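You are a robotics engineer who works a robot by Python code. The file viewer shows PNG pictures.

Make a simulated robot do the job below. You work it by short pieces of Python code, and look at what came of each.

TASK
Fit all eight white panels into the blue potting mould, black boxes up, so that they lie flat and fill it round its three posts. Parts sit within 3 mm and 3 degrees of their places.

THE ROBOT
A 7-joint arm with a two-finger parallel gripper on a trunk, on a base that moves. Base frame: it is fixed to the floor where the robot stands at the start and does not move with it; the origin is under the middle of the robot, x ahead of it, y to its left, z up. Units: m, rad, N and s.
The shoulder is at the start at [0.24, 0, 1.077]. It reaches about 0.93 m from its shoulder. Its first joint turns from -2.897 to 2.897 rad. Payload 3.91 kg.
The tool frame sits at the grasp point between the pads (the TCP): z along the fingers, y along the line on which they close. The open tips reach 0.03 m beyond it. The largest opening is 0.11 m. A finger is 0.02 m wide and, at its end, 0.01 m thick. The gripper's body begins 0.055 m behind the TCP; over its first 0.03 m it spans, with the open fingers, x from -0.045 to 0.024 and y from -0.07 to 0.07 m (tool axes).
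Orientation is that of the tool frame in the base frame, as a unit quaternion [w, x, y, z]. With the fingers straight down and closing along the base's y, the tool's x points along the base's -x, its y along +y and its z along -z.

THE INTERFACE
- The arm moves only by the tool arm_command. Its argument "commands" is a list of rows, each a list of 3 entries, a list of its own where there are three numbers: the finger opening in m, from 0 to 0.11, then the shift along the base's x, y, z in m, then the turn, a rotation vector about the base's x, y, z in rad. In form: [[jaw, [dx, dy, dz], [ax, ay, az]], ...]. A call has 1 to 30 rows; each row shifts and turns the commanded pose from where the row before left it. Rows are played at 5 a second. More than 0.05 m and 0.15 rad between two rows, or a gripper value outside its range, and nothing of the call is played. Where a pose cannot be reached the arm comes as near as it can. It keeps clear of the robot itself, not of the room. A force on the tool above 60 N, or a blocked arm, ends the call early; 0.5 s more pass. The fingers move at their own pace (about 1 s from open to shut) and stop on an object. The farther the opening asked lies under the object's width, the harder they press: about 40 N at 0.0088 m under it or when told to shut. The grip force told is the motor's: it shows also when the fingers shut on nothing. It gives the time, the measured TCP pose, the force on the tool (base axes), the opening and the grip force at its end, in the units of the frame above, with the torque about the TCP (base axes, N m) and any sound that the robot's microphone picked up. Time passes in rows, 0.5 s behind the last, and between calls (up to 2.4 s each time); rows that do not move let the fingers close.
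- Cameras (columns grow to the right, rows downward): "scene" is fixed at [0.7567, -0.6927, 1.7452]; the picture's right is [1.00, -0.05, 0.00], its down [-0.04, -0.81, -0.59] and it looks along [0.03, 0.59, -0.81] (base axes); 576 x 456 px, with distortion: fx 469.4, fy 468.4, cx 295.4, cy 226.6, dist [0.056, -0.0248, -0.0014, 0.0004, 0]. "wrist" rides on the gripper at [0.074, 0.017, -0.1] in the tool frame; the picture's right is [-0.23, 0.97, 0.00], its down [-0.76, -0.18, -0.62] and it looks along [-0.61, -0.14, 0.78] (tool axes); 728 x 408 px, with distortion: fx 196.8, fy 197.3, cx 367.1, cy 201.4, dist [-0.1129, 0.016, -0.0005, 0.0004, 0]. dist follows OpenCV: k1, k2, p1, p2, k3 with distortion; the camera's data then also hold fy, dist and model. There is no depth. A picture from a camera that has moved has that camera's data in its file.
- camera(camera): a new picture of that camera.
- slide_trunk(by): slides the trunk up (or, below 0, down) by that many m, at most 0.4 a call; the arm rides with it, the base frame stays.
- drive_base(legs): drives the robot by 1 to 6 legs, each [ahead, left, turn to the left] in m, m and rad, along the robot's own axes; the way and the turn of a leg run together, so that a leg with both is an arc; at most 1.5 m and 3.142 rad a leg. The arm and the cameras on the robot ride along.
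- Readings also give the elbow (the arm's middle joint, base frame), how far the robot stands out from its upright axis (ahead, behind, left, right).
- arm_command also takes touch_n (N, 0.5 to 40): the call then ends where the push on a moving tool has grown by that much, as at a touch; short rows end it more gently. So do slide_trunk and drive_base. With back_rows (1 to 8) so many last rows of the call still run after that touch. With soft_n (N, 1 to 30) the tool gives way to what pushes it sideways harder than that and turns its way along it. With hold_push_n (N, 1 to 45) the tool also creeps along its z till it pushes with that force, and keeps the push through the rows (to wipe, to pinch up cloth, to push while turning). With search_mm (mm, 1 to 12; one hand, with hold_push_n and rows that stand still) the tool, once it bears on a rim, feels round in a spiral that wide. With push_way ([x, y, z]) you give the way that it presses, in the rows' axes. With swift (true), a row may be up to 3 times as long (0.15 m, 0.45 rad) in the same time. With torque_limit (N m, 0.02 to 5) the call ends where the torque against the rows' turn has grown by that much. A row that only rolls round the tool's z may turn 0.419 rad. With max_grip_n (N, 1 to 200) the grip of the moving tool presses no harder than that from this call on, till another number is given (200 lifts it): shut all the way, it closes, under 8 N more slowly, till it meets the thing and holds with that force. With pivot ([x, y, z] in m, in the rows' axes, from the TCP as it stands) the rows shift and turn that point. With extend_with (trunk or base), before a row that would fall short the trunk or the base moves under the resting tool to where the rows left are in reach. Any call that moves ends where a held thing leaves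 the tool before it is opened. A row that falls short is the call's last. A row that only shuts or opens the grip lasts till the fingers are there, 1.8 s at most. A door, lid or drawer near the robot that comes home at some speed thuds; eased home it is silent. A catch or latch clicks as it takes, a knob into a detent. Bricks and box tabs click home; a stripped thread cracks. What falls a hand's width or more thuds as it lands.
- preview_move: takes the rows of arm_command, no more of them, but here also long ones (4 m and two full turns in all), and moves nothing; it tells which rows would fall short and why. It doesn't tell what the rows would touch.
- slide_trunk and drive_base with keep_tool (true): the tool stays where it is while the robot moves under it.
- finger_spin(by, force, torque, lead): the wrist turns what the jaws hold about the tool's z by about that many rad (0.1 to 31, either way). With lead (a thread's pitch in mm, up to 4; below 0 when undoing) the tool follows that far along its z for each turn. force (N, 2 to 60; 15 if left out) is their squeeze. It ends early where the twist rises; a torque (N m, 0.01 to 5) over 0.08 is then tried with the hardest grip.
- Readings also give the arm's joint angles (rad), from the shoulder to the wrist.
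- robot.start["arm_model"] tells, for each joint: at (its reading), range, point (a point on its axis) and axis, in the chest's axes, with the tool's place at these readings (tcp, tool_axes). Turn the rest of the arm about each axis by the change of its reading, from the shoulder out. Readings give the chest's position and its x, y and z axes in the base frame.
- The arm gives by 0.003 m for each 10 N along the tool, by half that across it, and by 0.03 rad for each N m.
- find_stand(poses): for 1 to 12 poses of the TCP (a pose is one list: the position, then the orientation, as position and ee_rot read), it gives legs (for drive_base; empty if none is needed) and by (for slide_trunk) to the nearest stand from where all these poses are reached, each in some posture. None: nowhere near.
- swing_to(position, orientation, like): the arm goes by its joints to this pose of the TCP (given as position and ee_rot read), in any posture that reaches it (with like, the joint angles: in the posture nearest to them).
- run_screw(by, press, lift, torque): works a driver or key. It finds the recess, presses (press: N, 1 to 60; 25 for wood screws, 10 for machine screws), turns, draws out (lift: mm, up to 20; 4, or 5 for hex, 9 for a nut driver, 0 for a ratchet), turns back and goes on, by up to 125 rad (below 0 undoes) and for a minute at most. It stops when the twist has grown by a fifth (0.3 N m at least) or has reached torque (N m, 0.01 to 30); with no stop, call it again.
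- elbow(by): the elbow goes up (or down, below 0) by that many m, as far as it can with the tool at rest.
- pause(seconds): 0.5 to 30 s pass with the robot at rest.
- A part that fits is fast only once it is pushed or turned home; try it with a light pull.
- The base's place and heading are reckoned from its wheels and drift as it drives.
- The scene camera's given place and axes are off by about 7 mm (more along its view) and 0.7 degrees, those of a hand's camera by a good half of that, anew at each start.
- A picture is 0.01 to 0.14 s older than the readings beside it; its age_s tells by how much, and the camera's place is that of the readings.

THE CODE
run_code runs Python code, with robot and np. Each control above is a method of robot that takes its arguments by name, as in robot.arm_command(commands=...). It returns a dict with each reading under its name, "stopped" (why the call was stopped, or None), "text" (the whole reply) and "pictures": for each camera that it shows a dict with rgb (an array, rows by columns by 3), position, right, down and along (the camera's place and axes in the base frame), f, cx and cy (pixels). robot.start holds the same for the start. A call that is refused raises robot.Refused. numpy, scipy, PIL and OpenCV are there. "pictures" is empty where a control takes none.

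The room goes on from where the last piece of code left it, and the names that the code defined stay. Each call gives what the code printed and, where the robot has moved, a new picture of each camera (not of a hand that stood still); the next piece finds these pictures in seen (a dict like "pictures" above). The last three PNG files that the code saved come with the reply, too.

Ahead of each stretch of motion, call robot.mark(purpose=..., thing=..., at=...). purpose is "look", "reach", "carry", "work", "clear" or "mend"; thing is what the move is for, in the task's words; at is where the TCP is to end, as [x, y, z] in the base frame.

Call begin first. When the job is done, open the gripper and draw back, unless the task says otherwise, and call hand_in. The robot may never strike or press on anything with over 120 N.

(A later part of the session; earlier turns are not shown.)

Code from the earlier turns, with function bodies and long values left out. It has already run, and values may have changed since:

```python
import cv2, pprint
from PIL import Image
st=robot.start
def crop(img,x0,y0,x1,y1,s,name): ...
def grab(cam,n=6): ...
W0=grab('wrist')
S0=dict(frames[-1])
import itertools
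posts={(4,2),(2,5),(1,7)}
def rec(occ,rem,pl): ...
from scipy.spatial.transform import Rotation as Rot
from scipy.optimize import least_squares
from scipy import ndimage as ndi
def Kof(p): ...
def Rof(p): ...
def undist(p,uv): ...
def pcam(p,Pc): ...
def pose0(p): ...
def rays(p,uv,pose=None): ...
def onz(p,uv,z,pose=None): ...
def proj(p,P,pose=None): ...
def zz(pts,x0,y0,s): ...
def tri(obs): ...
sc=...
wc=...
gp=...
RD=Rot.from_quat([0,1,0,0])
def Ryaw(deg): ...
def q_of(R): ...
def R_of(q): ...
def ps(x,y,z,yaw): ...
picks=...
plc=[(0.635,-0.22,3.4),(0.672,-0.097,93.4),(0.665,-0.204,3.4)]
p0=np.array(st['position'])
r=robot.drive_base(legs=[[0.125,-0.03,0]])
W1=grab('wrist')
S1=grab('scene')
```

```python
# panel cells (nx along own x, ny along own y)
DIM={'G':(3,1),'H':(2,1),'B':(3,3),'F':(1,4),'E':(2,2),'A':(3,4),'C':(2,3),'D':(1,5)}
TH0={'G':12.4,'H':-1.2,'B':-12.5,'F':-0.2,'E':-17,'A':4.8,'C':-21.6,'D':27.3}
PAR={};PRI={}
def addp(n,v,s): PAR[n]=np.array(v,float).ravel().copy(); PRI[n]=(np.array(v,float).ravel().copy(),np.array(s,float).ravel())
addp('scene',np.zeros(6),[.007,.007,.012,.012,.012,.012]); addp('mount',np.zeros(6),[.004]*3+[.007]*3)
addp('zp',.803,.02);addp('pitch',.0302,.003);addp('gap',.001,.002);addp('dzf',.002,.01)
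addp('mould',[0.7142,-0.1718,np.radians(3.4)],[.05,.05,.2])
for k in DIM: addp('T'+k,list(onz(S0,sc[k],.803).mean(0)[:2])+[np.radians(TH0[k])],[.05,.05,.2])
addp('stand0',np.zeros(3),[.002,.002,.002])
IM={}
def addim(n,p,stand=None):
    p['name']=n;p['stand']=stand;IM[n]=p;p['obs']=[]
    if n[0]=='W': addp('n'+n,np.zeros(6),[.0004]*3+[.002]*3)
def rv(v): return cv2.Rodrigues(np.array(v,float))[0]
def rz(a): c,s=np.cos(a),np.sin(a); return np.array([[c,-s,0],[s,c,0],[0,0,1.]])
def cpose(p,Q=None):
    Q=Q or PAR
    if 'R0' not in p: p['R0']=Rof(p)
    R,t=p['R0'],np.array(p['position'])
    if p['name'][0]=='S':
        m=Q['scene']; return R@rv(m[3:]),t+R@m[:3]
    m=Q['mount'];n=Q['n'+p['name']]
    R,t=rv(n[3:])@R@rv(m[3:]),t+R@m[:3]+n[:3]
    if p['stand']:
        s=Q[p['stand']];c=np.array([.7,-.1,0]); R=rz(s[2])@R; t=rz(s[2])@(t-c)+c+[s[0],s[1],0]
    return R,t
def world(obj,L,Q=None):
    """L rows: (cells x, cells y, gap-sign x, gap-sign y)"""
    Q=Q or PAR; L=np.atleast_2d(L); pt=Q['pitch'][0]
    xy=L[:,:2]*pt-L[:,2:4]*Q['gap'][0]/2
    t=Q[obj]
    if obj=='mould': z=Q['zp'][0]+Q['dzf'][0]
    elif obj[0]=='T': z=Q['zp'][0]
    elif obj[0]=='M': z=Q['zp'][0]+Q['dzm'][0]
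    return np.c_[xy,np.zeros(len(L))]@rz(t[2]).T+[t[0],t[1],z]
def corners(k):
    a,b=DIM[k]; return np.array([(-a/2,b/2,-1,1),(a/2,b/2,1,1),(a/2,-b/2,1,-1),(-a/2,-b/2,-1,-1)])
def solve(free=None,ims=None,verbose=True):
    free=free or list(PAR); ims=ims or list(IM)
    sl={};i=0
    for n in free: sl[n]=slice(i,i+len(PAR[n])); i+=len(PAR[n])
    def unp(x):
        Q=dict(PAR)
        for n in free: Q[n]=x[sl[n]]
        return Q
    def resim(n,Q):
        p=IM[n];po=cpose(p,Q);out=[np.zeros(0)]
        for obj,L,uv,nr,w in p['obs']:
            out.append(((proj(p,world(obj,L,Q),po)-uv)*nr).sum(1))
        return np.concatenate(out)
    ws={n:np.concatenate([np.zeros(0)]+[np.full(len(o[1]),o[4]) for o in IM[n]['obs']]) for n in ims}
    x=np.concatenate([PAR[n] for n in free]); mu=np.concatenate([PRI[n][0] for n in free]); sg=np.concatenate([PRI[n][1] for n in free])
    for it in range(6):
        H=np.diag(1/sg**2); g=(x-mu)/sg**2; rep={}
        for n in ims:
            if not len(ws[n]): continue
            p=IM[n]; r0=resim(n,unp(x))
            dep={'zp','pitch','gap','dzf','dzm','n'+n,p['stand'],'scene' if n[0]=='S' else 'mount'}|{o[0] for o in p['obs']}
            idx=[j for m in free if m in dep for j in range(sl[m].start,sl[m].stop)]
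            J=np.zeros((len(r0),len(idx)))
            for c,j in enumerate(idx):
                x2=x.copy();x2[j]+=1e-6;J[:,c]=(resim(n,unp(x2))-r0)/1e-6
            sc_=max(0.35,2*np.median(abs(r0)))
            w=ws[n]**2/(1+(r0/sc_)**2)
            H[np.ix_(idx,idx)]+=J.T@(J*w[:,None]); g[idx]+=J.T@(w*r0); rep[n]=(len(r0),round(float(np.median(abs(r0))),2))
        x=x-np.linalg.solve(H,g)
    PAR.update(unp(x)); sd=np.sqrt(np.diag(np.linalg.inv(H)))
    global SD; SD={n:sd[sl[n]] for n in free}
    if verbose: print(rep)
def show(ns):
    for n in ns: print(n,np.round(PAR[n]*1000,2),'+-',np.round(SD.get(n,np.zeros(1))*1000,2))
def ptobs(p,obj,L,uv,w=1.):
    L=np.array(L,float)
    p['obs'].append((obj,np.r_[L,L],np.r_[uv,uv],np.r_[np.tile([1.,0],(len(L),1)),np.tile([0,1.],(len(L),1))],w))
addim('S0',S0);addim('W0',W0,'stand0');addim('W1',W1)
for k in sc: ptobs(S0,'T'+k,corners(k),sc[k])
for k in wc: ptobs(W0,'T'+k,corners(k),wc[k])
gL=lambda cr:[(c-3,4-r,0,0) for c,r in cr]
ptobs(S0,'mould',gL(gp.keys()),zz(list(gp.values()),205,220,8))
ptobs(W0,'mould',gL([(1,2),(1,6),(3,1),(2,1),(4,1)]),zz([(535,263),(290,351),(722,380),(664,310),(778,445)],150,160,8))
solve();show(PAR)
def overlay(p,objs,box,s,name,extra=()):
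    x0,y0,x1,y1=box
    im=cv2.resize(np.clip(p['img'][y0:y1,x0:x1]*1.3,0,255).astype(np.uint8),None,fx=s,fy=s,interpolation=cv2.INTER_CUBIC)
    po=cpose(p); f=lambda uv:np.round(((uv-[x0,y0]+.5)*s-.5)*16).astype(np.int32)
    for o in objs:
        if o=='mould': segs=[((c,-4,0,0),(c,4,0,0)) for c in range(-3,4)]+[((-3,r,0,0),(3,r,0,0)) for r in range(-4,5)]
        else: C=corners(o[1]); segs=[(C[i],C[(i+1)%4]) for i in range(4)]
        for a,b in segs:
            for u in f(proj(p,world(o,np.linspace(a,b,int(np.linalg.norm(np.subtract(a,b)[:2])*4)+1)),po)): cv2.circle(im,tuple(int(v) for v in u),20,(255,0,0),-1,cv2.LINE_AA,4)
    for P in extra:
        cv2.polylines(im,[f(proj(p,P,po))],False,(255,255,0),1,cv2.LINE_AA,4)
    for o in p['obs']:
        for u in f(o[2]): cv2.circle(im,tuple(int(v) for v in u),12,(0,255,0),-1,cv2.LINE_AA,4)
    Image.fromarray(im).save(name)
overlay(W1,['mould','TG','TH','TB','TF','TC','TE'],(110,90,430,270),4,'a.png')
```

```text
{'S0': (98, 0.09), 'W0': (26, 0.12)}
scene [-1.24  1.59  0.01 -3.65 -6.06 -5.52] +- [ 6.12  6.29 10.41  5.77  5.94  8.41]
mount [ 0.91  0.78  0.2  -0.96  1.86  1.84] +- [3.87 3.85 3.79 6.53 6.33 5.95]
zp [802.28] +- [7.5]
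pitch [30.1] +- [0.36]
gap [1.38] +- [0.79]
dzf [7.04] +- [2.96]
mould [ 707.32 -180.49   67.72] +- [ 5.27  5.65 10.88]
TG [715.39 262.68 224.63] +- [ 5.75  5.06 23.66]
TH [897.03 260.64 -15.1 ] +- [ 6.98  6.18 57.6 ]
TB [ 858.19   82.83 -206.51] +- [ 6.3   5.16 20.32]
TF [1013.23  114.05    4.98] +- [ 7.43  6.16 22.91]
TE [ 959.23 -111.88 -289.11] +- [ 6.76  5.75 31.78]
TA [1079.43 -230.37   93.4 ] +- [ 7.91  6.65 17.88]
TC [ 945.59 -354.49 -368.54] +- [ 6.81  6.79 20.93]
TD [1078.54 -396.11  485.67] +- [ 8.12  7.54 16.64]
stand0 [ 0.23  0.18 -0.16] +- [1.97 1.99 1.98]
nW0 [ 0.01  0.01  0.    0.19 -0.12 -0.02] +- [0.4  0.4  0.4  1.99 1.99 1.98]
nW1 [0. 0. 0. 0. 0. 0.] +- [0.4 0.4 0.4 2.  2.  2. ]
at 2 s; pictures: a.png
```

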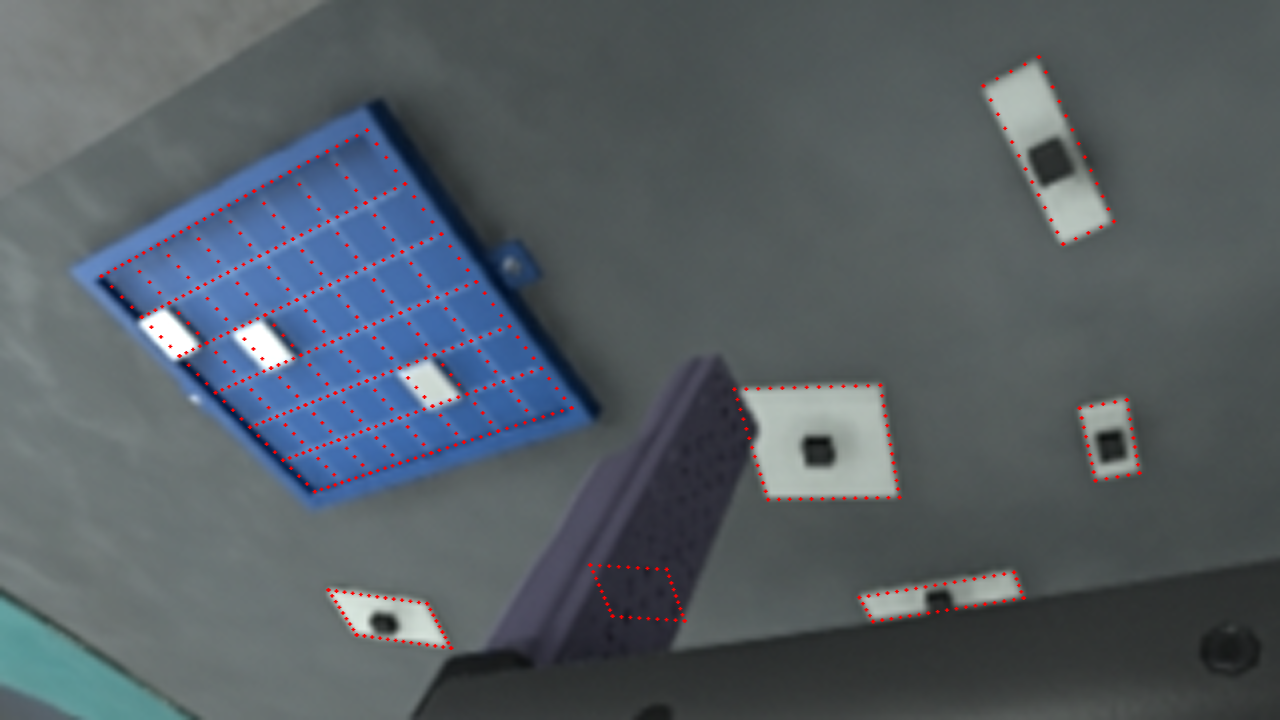

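```python
RM0=np.array([[-0.228,0.9736,0],[-0.7612,-0.179,-0.6232],[-0.607,-0.1416,0.782]]).T
u_,s_,v_=np.linalg.svd(RM0);RM0=u_@v_; TM0=np.array([0.074,0.0174,-0.1002])
def mountpose(): m=PAR['mount']; return RM0@rv(m[3:]),TM0+RM0@m[:3]
def boxpts(x,y,z): return np.array(list(itertools.product(x,y,z)))
def gmask(p,gap,mar=0.004):
    M=np.zeros(p['img'].shape[:2],np.uint8)
    cv2.fillPoly(M,[np.array([(140,408),(165,350),(190,300),(216,250),(245,248),(350,236),(480,215),(520,205),(548,255),(615,408)])],1)
    for s in (-1,1):
        for th,z1 in ((0.01,0.03),(0.018,0.003)):
            P=boxpts((-.01-mar,.01+mar),(s*(gap/2-mar),s*(gap/2+th+mar)),(-0.06,z1+mar))
            cv2.fillConvexPoly(M,cv2.convexHull(np.round(proj(p,P,mountpose())).astype(np.int32)),1)
    return M
def samp(g,uv): return ndi.map_coordinates(g,[uv[...,1],uv[...,0]],order=3,mode='nearest',prefilter=False)
def findfeat(p,uv,nr,kind,rng,thr):
    if 'g' not in p: p['g']=ndi.spline_filter(p['img'][...,0]*.5+p['img'][...,1]*.5,3)
    H,Wd=p['g'].shape; ss=np.arange(-rng-2,rng+2.01,0.1)
    ok=(uv[:,0]>5)&(uv[:,0]<Wd-6)&(uv[:,1]>5)&(uv[:,1]<H-6)
    if 'mask' in p:
        ui=np.clip(np.round(np.nan_to_num(uv)),0,[Wd-1,H-1]).astype(int); ok&=p['mask'][ui[:,1],ui[:,0]]==0
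    tg=np.c_[-nr[:,1],nr[:,0]]
    pr=np.mean([samp(p['g'],np.clip(uv[:,None]+tg[:,None]*o+ss[None,:,None]*nr[:,None],-9,999)) for o in (-1,0,1)],0)
    if kind=='fall': d=-ndi.gaussian_filter1d(pr,5,axis=1,order=1)*10
    elif kind=='rise': d=ndi.gaussian_filter1d(pr,5,axis=1,order=1)*10
    else: d=-ndi.gaussian_filter1d(pr-pr.mean(1,keepdims=True),6,axis=1,order=2)*100*(1 if kind=='ridge' else -1)
    dd=d[:,20:-20]; j=dd.argmax(1); v=dd.max(1); ok&=(j>0)&(j<dd.shape[1]-1)&(v>thr)
    return ok,uv+nr*ss[20:-20][j][:,None]
def segobs(p,fn,a,b,out,kind,rng,thr,po,step=2.5,trim=2.5):
    a=np.array(a,float);b=np.array(b,float)
    Pc=(fn(np.array([a,b]))-po[1])@po[0]
    if (Pc[:,2]<=0.01).any() or (np.linalg.norm(Pc[:,:2],axis=1)/Pc[:,2]>1.9).any(): return None
    ln=np.linalg.norm(np.diff(proj(p,fn(np.array([a,b])),po),axis=0))
    if ln<2*trim+1: return None
    t=np.linspace(trim/ln,1-trim/ln,max(2,int((ln-2*trim)/step)+1)); L=a+(b-a)*t[:,None]
    uv=proj(p,fn(L),po); tg=proj(p,fn(L+(b-a)*1e-3),po)-uv; tg/=np.linalg.norm(tg,axis=1)[:,None]
    nr=np.c_[-tg[:,1],tg[:,0]]; nr*=np.sign(((proj(p,fn(L+np.array(out)*1e-3),po)-uv)*nr).sum(1))[:,None]
    ok,m=findfeat(p,uv,nr,kind,rng,thr)
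    return (L[ok],m[ok],nr[ok]) if ok.any() else None
covered=set(posts)
def measure(p,objs,rng=2.0,w=None):
    po=cpose(p); p['obs']=[o for o in p['obs'] if o[0] not in objs]; p['objs']=objs
    cov=p.setdefault('cov',set(covered))
    for o in objs:
        fn=lambda L:world(o,L); R=[]
        if o=='mould':
            near=lambda cells:any((c+i,r+j) in cov for c,r in cells for i,j in [(0,0)])
            for c in range(1,6):
                for r in range(8):
                    if not near([(c-1,r),(c,r)]): R.append(segobs(p,fn,(c-3,4-r-.1-.15*(r==0),0,0),(c-3,3-r+.1+.15*(r==7),0,0),(1,0,0,0),'ridge',rng,4,po,trim=1.5))
            for r in range(1,8):
                for c in range(6):
                    if not near([(c,r-1),(c,r)]): R.append(segobs(p,fn,(c-3+.1+.15*(c==0),4-r,0,0),(c-2-.1-.15*(c==5),4-r,0,0),(0,1,0,0),'ridge',rng,4,po,trim=1.5))
        else:
            C=corners(o[1])
            for i,out in enumerate([(0,1,0,0),(1,0,0,0),(0,-1,0,0),(-1,0,0,0)]): R.append(segobs(p,fn,C[i],C[(i+1)%4],out,'fall',rng,10,po))
        R=[x for x in R if x is not None]
        if R:
            L,uv,nr=[np.concatenate([x[i] for x in R]) for i in range(3)]
            p['obs'].append((o,L,uv,nr,w or min(3.,25/np.sqrt(len(L)))))
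W0['mask']=gmask(W0,.11,.006);W1['mask']=gmask(W1,.11,.006)
for it in range(2):
    measure(S0,['mould']+['T'+k for k in DIM]);measure(W0,['mould','TG','TB']);measure(W1,['mould','TG','TB','TH','TC'])
    solve()
show(PAR)
```

```text
{'S0': (554, 0.08), 'W0': (181, 0.08), 'W1': (289, 0.07)}
{'S0': (552, 0.1), 'W0': (178, 0.1), 'W1': (287, 0.1)}
scene [-4.05  8.71  2.63  2.44 -0.89 -9.43] +- [5.11 4.73 8.62 1.93 3.15 4.22]
mount [ 2.63  2.12 -0.84 -0.12  6.46  2.81] +- [3.75 3.7  3.62 2.52 3.35 3.92]
zp [800.8] +- [4.97]
pitch [30.1] +- [0.25]
gap [1.48] +- [0.12]
dzf [5.92] +- [0.47]
mould [ 710.48 -179.51   67.6 ] +- [3.72 4.35 5.01]
TG [718.39 264.8  228.31] +- [3.73 3.79 6.22]
TH [899.99 264.    -9.87] +- [ 4.33  4.   14.6 ]
TB [ 861.08   85.25 -212.15] +- [4.   3.76 7.08]
TF [1016.54  116.96    0.92] +- [4.77 4.11 7.56]
TE [ 962.25 -110.25 -273.59] +- [ 4.5   4.37 11.48]
TA [1082.45 -229.13   93.48] +- [5.28 5.12 5.86]
TC [ 947.98 -353.56 -362.72] +- [4.73 5.54 6.61]
TD [1081.3  -394.91  483.8 ] +- [5.51 6.01 5.36]
stand0 [ 1.22 -0.95 -0.19] +- [1.33 1.   1.65]
nW0 [ 0.05 -0.04 -0.24  1.11  0.8   0.08] +- [0.4  0.39 0.38 1.51 1.65 1.64]
nW1 [-0.03  0.06  0.26 -0.57 -0.94  0.06] +- [0.39 0.39 0.38 1.5  1.64 1.63]
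at 2 s; pictures: none, as the robot has not moved
```

```python
cur={'p':np.array(r['position']),'yaw':0.0,'jaw':0.11}
def mkrows(way,yaw=None,jaw=None,vmax=0.042,wmax=0.135,nmin=2,rot_span=(0,1),jaw_span=(0,1),tail=0,blend=0.04):
    """smooth path from the commanded pose through way points (corners rounded)"""
    P=[cur['p']]+[np.array(w,float) for w in way]; pts=[P[0]]
    for i in range(1,len(P)-1):
        a,b,c=P[i-1],P[i],P[i+1]; la,lc=np.linalg.norm(a-b),np.linalg.norm(c-b)
        s=b+(a-b)/la*min(blend,la/2); e=b+(c-b)/lc*min(blend,lc/2)
        pts+=[(1-t)**2*s+2*t*(1-t)*b+t*t*e for t in np.linspace(0,1,12)]
    pts=np.array(pts+[P[-1]]); d=np.r_[0,np.cumsum(np.linalg.norm(np.diff(pts,axis=0),axis=1)+1e-9)]
    dy=0 if yaw is None else np.radians(yaw-cur['yaw']); jw=cur['jaw'] if jaw is None else jaw
    n=nmin
    while True:
        i=np.arange(n); v=np.minimum(1,np.minimum((i+1)/3,(n-i)/3.5)); u=np.r_[0,np.cumsum(v)/v.sum()]
        ur=np.clip((u-rot_span[0])/(rot_span[1]-rot_span[0]),0,1)
        if np.diff(u).max()*d[-1]<=vmax and np.diff(ur).max()*abs(dy)<=wmax: break
        n+=1
    X=np.array([np.interp(u*d[-1],d,pts[:,k]) for k in range(3)]).T
    uj=np.clip((u-jaw_span[0])/(jaw_span[1]-jaw_span[0]),0,1)
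    rows=[[float(cur['jaw']+(jw-cur['jaw'])*uj[i+1]),[float(a) for a in X[i+1]-X[i]],[0,0,float(dy*(ur[i+1]-ur[i]))]] for i in range(n)]
    return rows+[[float(jw),[0,0,0],[0,0,0]]]*tail
def brief(r):
    R=R_of(r['ee_rot']); e=(R*Ryaw(cur['yaw']).inv()).as_rotvec()
    print('t',r['clock'],'pos',r['position'],'cmd',np.round(cur['p'],4),'yaw',round(cur['yaw'],2),'roterr',np.round(e,4),'F',r['force'],'T',r['ft_torque'],'gap',r['finger_gap'],r['grasp_force'],'stop',r['stopped'])
    print('   q',r['joint angles'],'elbow',r['elbow'],'chest',r['chest position'],[l for l in r['text'].split('\n') if 'sound' in l or 'mean' in l or ':' not in l])
def play(rows,check=True,**kw):
    global last
    for i in range(0,len(rows),30):
        part=rows[i:i+30]
        if check:
            t=robot.preview_move(commands=part)['text']
            if 'every row is in reach' not in t: raise RuntimeError(t)
        last=robot.arm_command(commands=part,**kw)
        cur['p']=cur['p']+np.sum([x[1] for x in part],0); cur['yaw']+=np.degrees(sum(x[2][2] for x in part)); cur['jaw']=part[-1][0]
        if last['stopped']: cur['p']=np.array(last['position']); break
    brief(last); return last
STAND=None
def shot(n):
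    p=grab('wrist',4); p['tcp']=np.array(last['position']);p['q']=last['ee_rot'];p['cmd']=(cur['p'].copy(),cur['yaw']);p['read']={k:v for k,v in last.items() if k!='pictures'}
    p['mask']=gmask(p,last['finger_gap']); addim(n,p,STAND); return p
g=PAR['TG']; tgt=[g[0],g[1],0.89]
robot.mark(purpose='reach',thing='white panel 1x3',at=[float(g[0]),float(g[1]),0.836])
play(mkrows([tgt],yaw=np.degrees(g[2])-90,jaw=0.04))
W2=shot('W2')
overlay(W2,['mould']+['T'+k for k in DIM],(0,0,728,408),2,'a.png')
```

```text
t 4.8 pos [0.7191, 0.2663, 0.89] cmd [0.7184 0.2648 0.89  ] yaw -76.92 roterr [-0.0031  0.0025 -0.0029] F [0.2, 0.8, 0.7] T [0.0, 0.01, 0.03] gap 0.0389 0.1 stop None
   q [0.279, 1.745, -1.641, 1.96, -1.433, 1.442, -0.131] elbow [0.7166, -0.0956, 1.1381] chest [0.2665, -0.0291, 1.0767] []
at 5 s; pictures: scene, wrist, a.png
```

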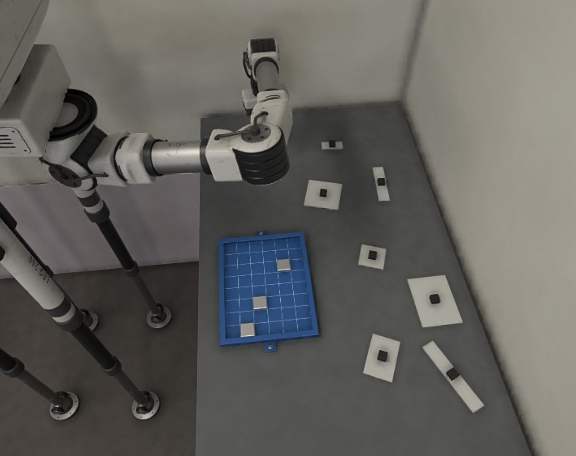

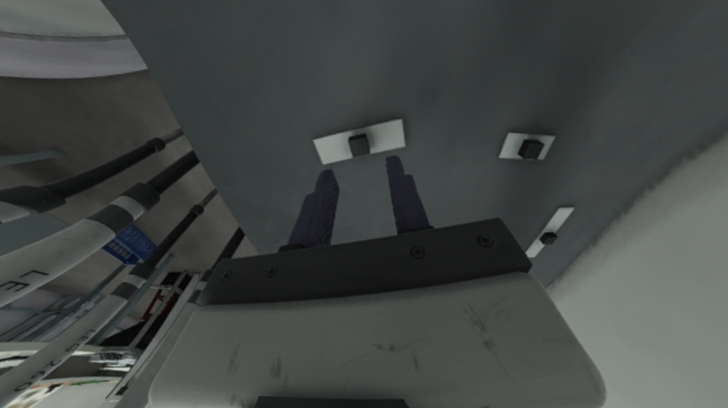

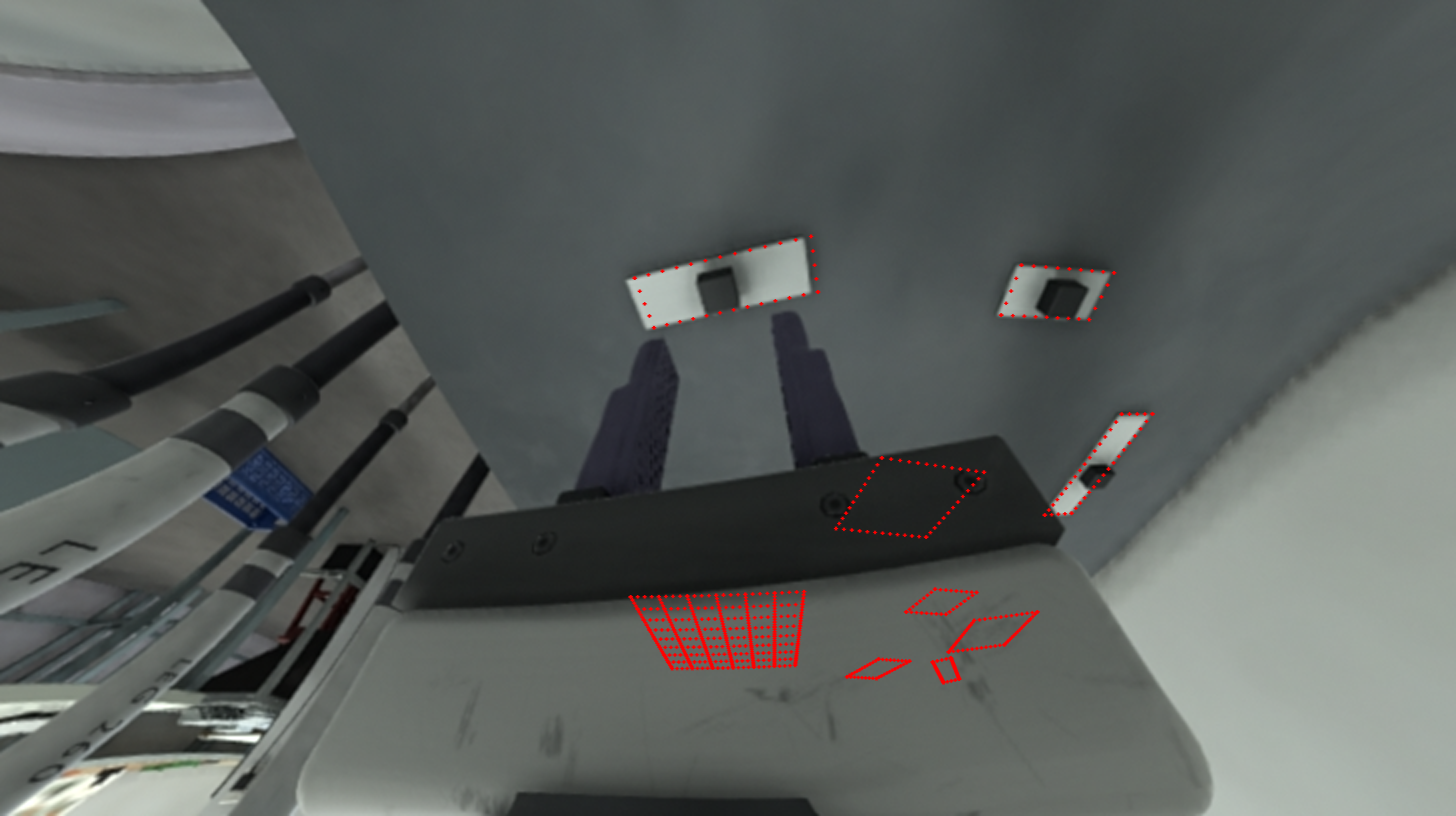

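```python
for rng in (5,2,1.5):
    measure(W2,['TG','TH','TF'],rng); solve()
show(PAR)
overlay(W2,['TG'],(300,105,440,205),9,'a.png')
def fing(gap,s,th=.01,z1=.03):
    y0,y1=s*gap/2,s*(gap/2+th)
    return [np.array([(.01,y0,-.05),(.01,y0,z1),(.01,y1,z1),(.01,y1,-.05)]),np.array([(.01,y0,z1),(-.01,y0,z1),(-.01,y0,-.05)])]
def fover(p,gap,box,s,name,gain=2.0,extra=()):
    x0,y0,x1,y1=box
    im=cv2.resize(np.clip(p['img'][y0:y1,x0:x1]*gain,0,255).astype(np.uint8),None,fx=s,fy=s,interpolation=cv2.INTER_CUBIC)
    f=lambda uv:np.round(((uv-[x0,y0]+.5)*s-.5)*16).astype(np.int32)
    for P in fing(gap,1)+fing(gap,-1)+list(extra): cv2.polylines(im,[f(proj(p,P,mountpose()))],False,(255,255,0),1,cv2.LINE_AA,4)
    Image.fromarray(im).save(name)
fover(W2,.0389,(280,145,440,255),8,'b.png'); fover(W1,.1101,(220,135,520,265),5,'c.png')
```

```text
{'S0': (552, 0.09), 'W0': (178, 0.1), 'W1': (287, 0.09), 'W2': (137, 0.07)}
{'S0': (552, 0.09), 'W0': (178, 0.1), 'W1': (287, 0.09), 'W2': (134, 0.09)}
{'S0': (552, 0.09), 'W0': (178, 0.1), 'W1': (287, 0.09), 'W2': (134, 0.09)}
scene [ -5.52   4.35  10.66   3.11  -1.78 -10.42] +- [4.43 3.24 5.71 1.88 2.98 4.01]
mount [ 4.28  0.5  -1.82 -1.55  6.92  2.75] +- [0.84 2.45 2.89 1.96 3.13 3.72]
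zp [804.03] +- [3.84]
pitch [29.9] +- [0.14]
gap [1.51] +- [0.1]
dzf [5.56] +- [0.4]
mould [ 708.95 -174.24   68.35] +- [1.92 1.74 4.8 ]
TG [716.29 266.91 228.1 ] +- [0.68 0.76 5.08]
TH [896.59 266.53  -4.77] +- [1.23 1.23 6.22]
TB [ 858.12   88.8  -211.04] +- [1.21 1.17 6.92]
TF [1012.39  120.3     3.64] +- [1.75 1.77 6.72]
TE [ 958.8  -105.32 -272.39] +- [ 2.09  2.02 11.39]
TA [1078.25 -223.22   94.61] +- [2.83 2.75 5.69]
TC [ 944.92 -346.93 -361.46] +- [2.95 2.83 6.46]
TD [1077.28 -387.8   484.83] +- [3.42 3.29 5.15]
stand0 [ 1.96 -1.34 -0.11] +- [1.1  0.94 1.6 ]
nW0 [ 0.08 -0.05 -0.24  1.02  0.79  0.38] +- [0.39 0.39 0.38 1.42 1.59 1.57]
nW1 [-0.09  0.06  0.36 -0.94 -0.63  0.61] +- [0.39 0.39 0.37 1.34 1.59 1.36]
nW2 [ 0.04 -0.01 -0.1  -0.3  -0.53 -0.81] +- [0.4  0.4  0.39 1.8  1.53 1.46]
at 5 s; pictures: a.png, b.png, c.png
```

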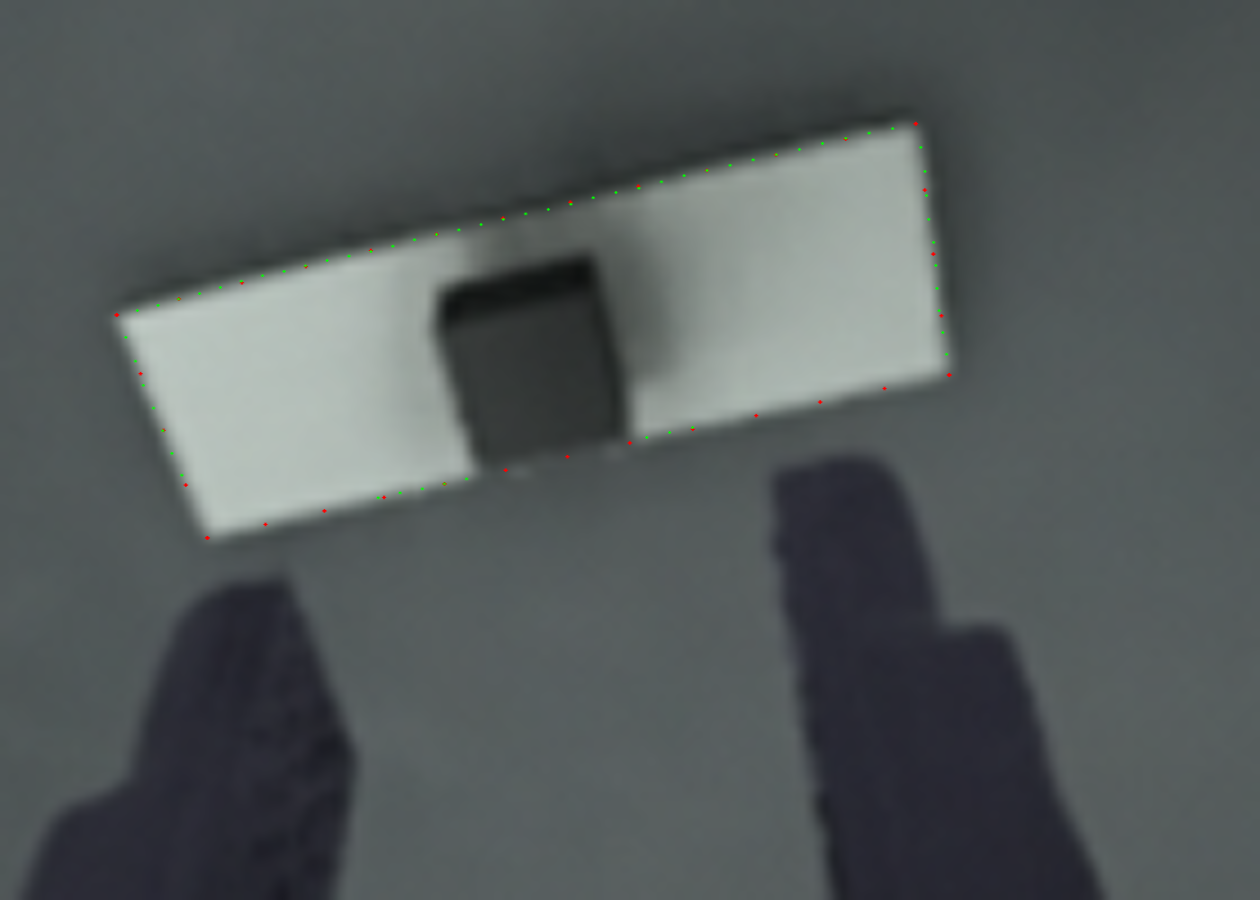

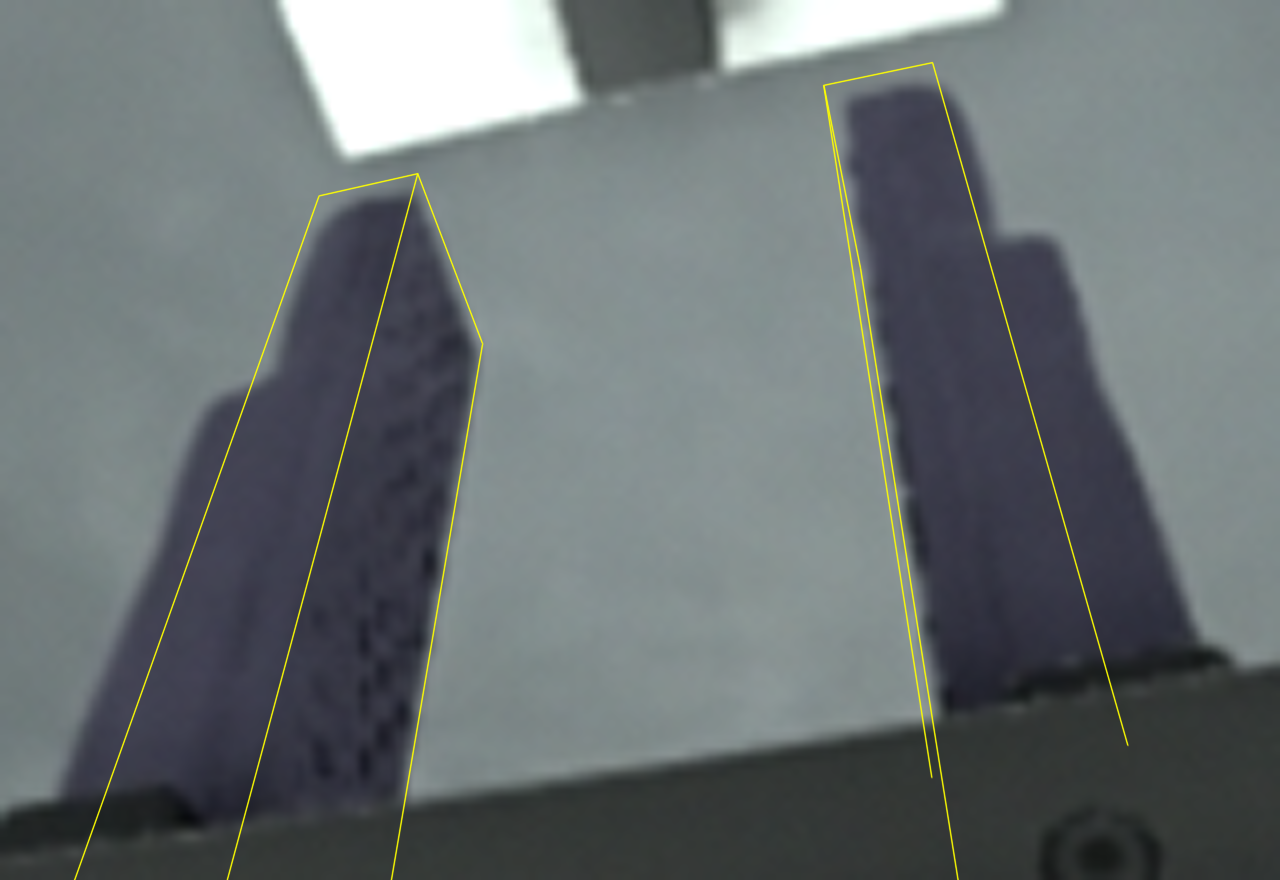

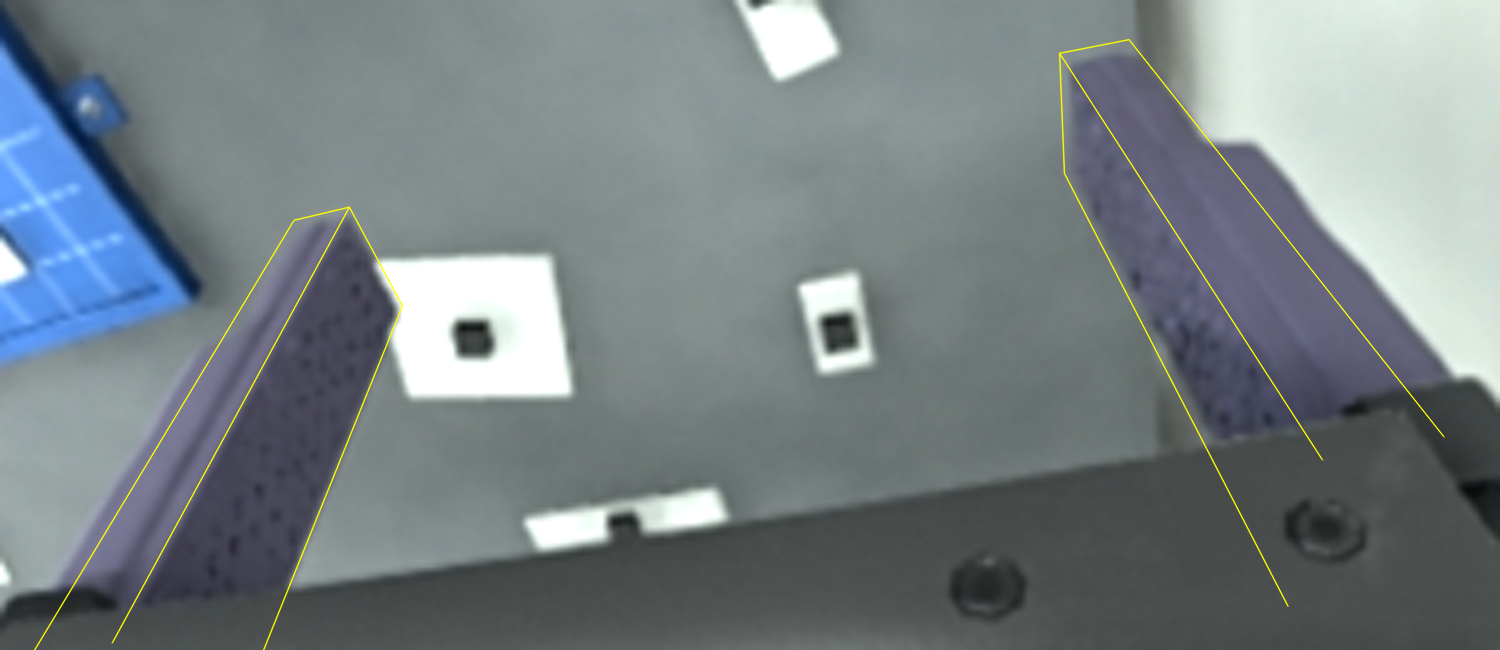

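```python
_world=world
def world(obj,L,Q=None):
    if obj=='tool': return np.atleast_2d(L)[:,:3]
    return _world(obj,L,Q)
Wf={k:W1[k] for k in('f','fy','cx','cy','dist')}; Wf['position']=TM0;Wf['R0']=RM0; addim('Wf',Wf)
ptobs(Wf,'tool',[(.01,-.055,.03),(-.01,-.055,.03),(.01,.055,.03),(-.01,.055,.03)],zz([(351,218),(400,310),(1070,63),(1074,175)],220,135,5),1.5)
ptobs(Wf,'tool',[(.01,-.02,.03),(-.01,-.02,.03),(.01,.02,.03)],zz([(416,190),(477,352),(845,98)],280,145,8),1.0)
solve();show(['mount','zp','pitch','gap','dzf','mould','TG','TH'])
for o in Wf['obs']: print(((proj(Wf,o[1],cpose(Wf))-o[2])*o[3]).sum(1))
# box size from G
uv=zz([(437,289),(594,253),(442,327),(601,291),(480,470),(631,437)],300,105,9)
def bres(x):
    b,h,ox,oy=x; t=PAR['TG']
    L=np.array([(-b/2,b/2,0),(b/2,b/2,0),(-b/2,b/2,h),(b/2,b/2,h),(-b/2,-b/2,h),(b/2,-b/2,h)])+[ox,oy,0]
    return (proj(W2,L@rz(t[2]).T+[t[0],t[1],PAR['zp'][0]],cpose(W2))-uv).ravel()
s=least_squares(bres,[.018,.014,0,0]);print(s.x,s.fun)
def boxlines(o,b,h,z=None):
    t=PAR[o];z=z or PAR['zp'][0];sq=np.array([(-1,1),(1,1),(1,-1),(-1,-1),(-1,1)])*b/2
    return [np.c_[sq,np.full(5,hh)]@rz(t[2]).T+[t[0],t[1],z] for hh in (0,h)]
overlay(W2,['TH'],(490,120,570,175),14,'a.png',boxlines('TH',*s.x[:2]))
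```

```text
{'S0': (552, 0.1), 'W0': (178, 0.1), 'W1': (287, 0.09), 'W2': (134, 0.09), 'Wf': (14, 0.55)}
mount [ 3.71 -0.96  0.16 -1.32  7.62  1.5 ] +- [0.58 0.63 0.75 1.86 2.67 2.94]
zp [801.77] +- [1.2]
pitch [29.87] +- [0.12]
gap [1.5] +- [0.1]
dzf [5.64] +- [0.38]
mould [ 709.23 -174.     70.  ] +- [1.63 1.67 3.94]
TG [715.9  266.72 229.69] +- [0.55 0.55 4.25]
TH [896.02 266.62  -3.23] +- [1.01 0.96 5.56]
[-0.415   0.5274 -0.1828 -0.2049 -0.7757  0.6968 -0.5669  1.2714]
[ 0.0196  0.5903 -0.6255 -0.4479  0.7265 -0.3162]
[ 0.0169  0.0105  0.0002 -0.0004] [ 0.7687  0.0618  0.2078  0.0902 -0.5717 -0.1005 -0.5657 -0.2181  0.0687  0.1163  0.1498  0.0665]
at 5 s; pictures: a.png
```

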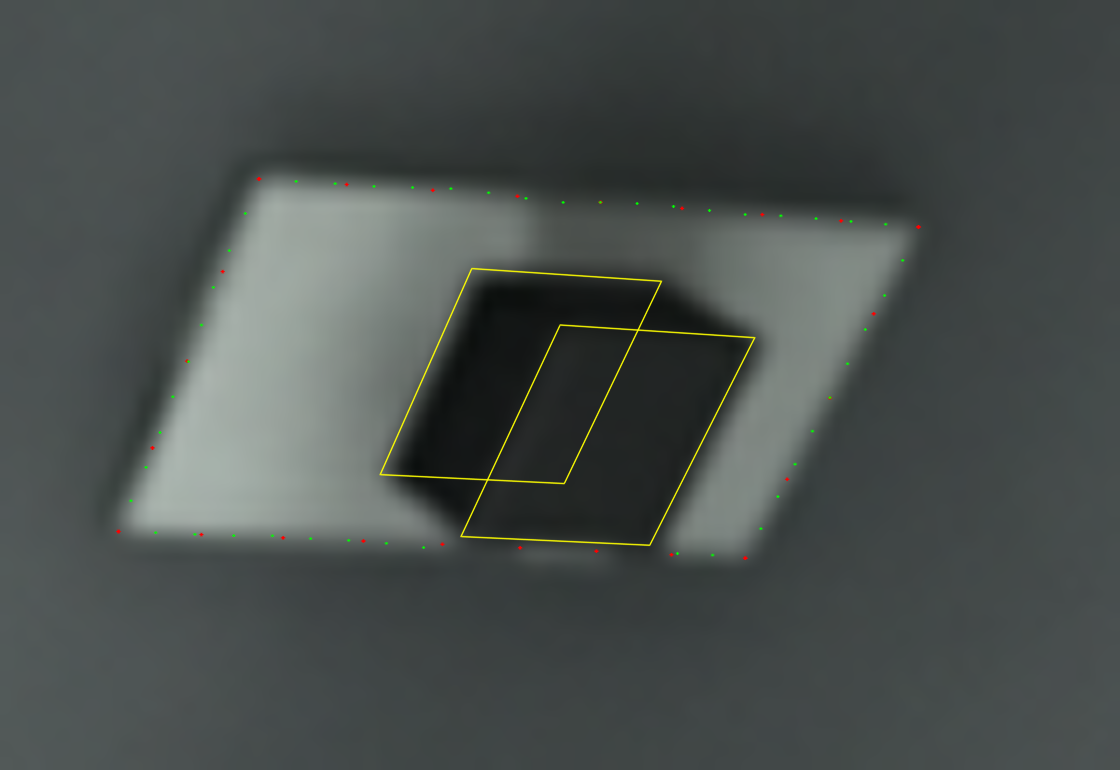

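```python
def tcp_of(p):
    R,t=cpose(p);Rm,tm=mountpose();Rt=R@Rm.T; return Rt,t-Rt@tm
def yaw_of(Rt,near):
    a=np.degrees(np.arctan2(Rt[1,1],Rt[0,1]))-90; return near+(a-near+180)%360-180
Rt,tt=tcp_of(W2);print(tt,yaw_of(Rt,cur['yaw']))
g=PAR['TG']; off=((tt+W2['tcp'])/2-cur['p']); print(off)
tgt=np.array([g[0]-off[0],g[1]-off[1],0.8345])
robot.mark(purpose='reach',thing='white panel 1x3',at=[float(v) for v in tgt])
rows=mkrows([tgt],yaw=np.degrees(g[2])-90+0.1,jaw=0.03,vmax=0.02)
play(rows+[[0.0,[0,0,0],[0,0,0]]],max_grip_n=18)
W3=shot('W3')
overlay(W3,['TG'],(270,110,460,240),7,'a.png')
```

```text
[0.7185 0.2654 0.8898] -77.0353519366043
[ 0.0004  0.0011 -0.0001]
t 7.7 pos [0.716, 0.2663, 0.8357] cmd [0.7155 0.2657 0.8345] yaw -76.74 roterr [-0.0016  0.0012  0.0039] F [0.6, 0.2, -0.4] T [0.02, 0.02, 0.01] gap 0.0 5.8 stop None
   q [0.258, 1.682, -1.742, 1.962, -1.531, 1.374, -0.117] elbow [0.7205, -0.088, 1.1086] chest [0.2665, -0.0291, 1.0767] []
at 8 s; pictures: scene, wrist, a.png
```

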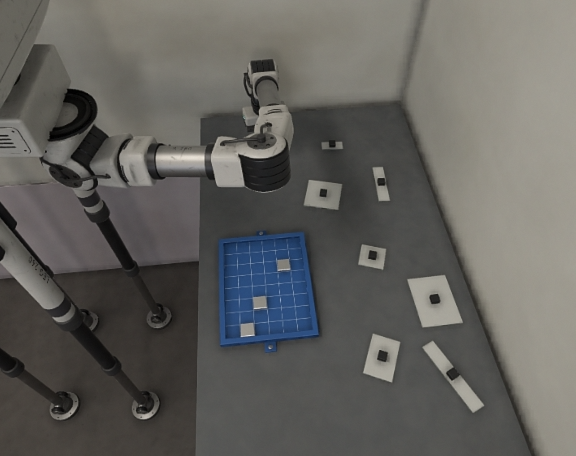

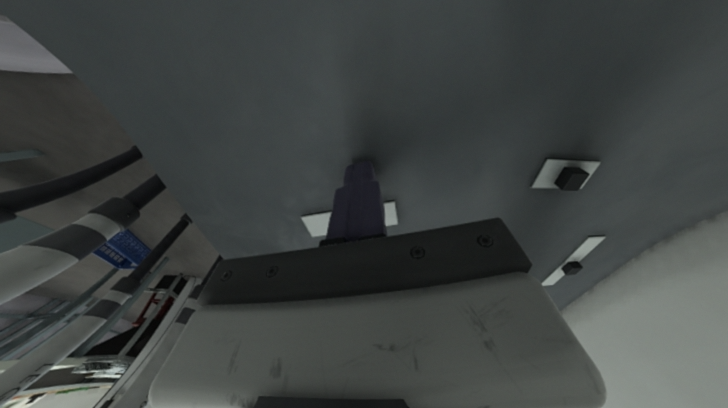

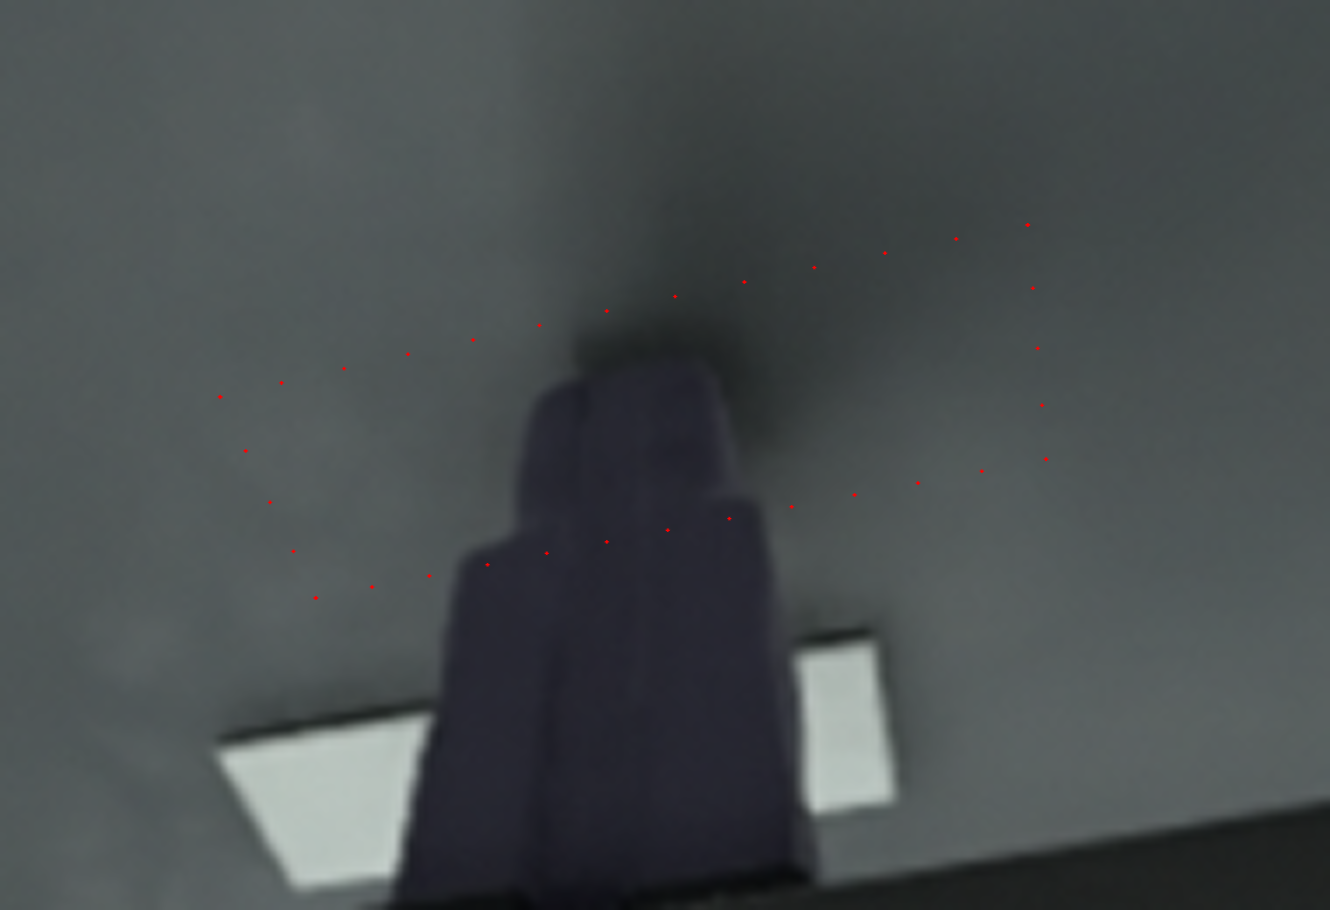

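```python
print(last['text']); print(rows)
for rng in (3,1.5):
    measure(W3,['TH','TF'],rng); solve()
show(['mount','zp','pitch','gap','dzf','TG','TH','nW3'])
print(tcp_of(W3))
P=onz(W3,zz([(216,748),(877,637),(897,800),(296,890)],270,110,7),PAR['zp'][0],cpose(W3)); e=np.roll(P,-1,0)-P
print(P,P.mean(0),np.linalg.norm(e,axis=1),np.degrees(np.arctan2(e[:,1],e[:,0])))
crop(W3['img']*2,520,145,610,205,14,'a.png')
crop(W2['img']*2,335,120,385,170,20,'b.png')
crop(W3['img']*2,290,140,420,260,9,'c.png')
```

```text
clock: 7.7
position: [0.716, 0.2663, 0.8357]
ee_rot: [0.0, 0.619, 0.785, -0.001]
force: [0.6, 0.2, -0.4]
ft_torque: [0.02, 0.02, 0.01]
finger_gap: 0.0
grasp_force: 5.8
joint angles: [0.258, 1.682, -1.742, 1.962, -1.531, 1.374, -0.117]
elbow: [0.7205, -0.088, 1.1086]
joints allow a turn about the tool's z of: [3.142, -2.793]
trunk travel left (down, up): [-0.592, 0.091]
robot x, y, heading: [0.1235, -0.0298, 0.001]
stands out: [0.665, 0.34, 0.398, 0.34]
chest position: [0.2665, -0.0291, 1.0767]
chest axes: [[1.0, 0.0005, 0.0], [-0.0005, 1.0, 0.0], [0.0, 0.0, 1.0]]
[[0.0382051282051282, [-0.0005235370217827606, 0.00015687596410113303, -0.009961538461538466], [0, 0, 0.0005609954739413263]], [0.03461538461538461, [-0.0010470740435656323, 0.00031375192820221054, -0.019923076923076932], [0, 0, 0.0011219909478826528]], [0.031538461538461536, [-0.0008974920373420181, 0.0002689302241733471, -0.0170769230769231], [0, 0, 0.0009617065267565596]], [0.03, [-0.00044874601867095354, 0.0001344651120867013, -0.008538461538461495], [0, 0, 0.0004808532633782798]]]
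{'S0': (552, 0.09), 'W0': (178, 0.09), 'W1': (287, 0.09), 'W2': (134, 0.09), 'Wf': (14, 0.52), 'W3': (92, 0.07)}
{'S0': (552, 0.09), 'W0': (178, 0.1), 'W1': (287, 0.09), 'W2': (134, 0.09), 'Wf': (14, 0.52), 'W3': (90, 0.09)}
mount [ 3.71 -0.94  0.3  -1.64  7.69  1.29] +- [0.57 0.61 0.74 1.62 2.62 2.94]
zp [802.23] +- [1.08]
pitch [29.8] +- [0.11]
gap [1.4] +- [0.09]
dzf [5.6] +- [0.37]
TG [715.95 266.92 230.44] +- [0.49 0.52 4.23]
TH [895.81 267.03   2.49] +- [0.91 0.92 4.78]
nW3 [-0.01 -0.2  -0.26 -1.15  0.61 -1.48] +- [0.33 0.34 0.36 1.46 1.45 1.48]
(array([[-0.2324,  0.9726, -0.0021],
       [ 0.9726,  0.2324, -0.0042],
       [-0.0036, -0.003 , -1.    ]]), array([0.7156, 0.2661, 0.8359]))
[[0.6587 0.2178 0.8022]
 [0.7449 0.2371 0.8022]
 [0.7504 0.2086 0.8022]
 [0.6645 0.1894 0.8022]] [0.7046 0.2132 0.8022] [0.0883 0.029  0.088  0.029 ] [  12.6106  -78.9538 -167.4125  101.7107]
at 8 s; pictures: a.png, b.png, c.png
```

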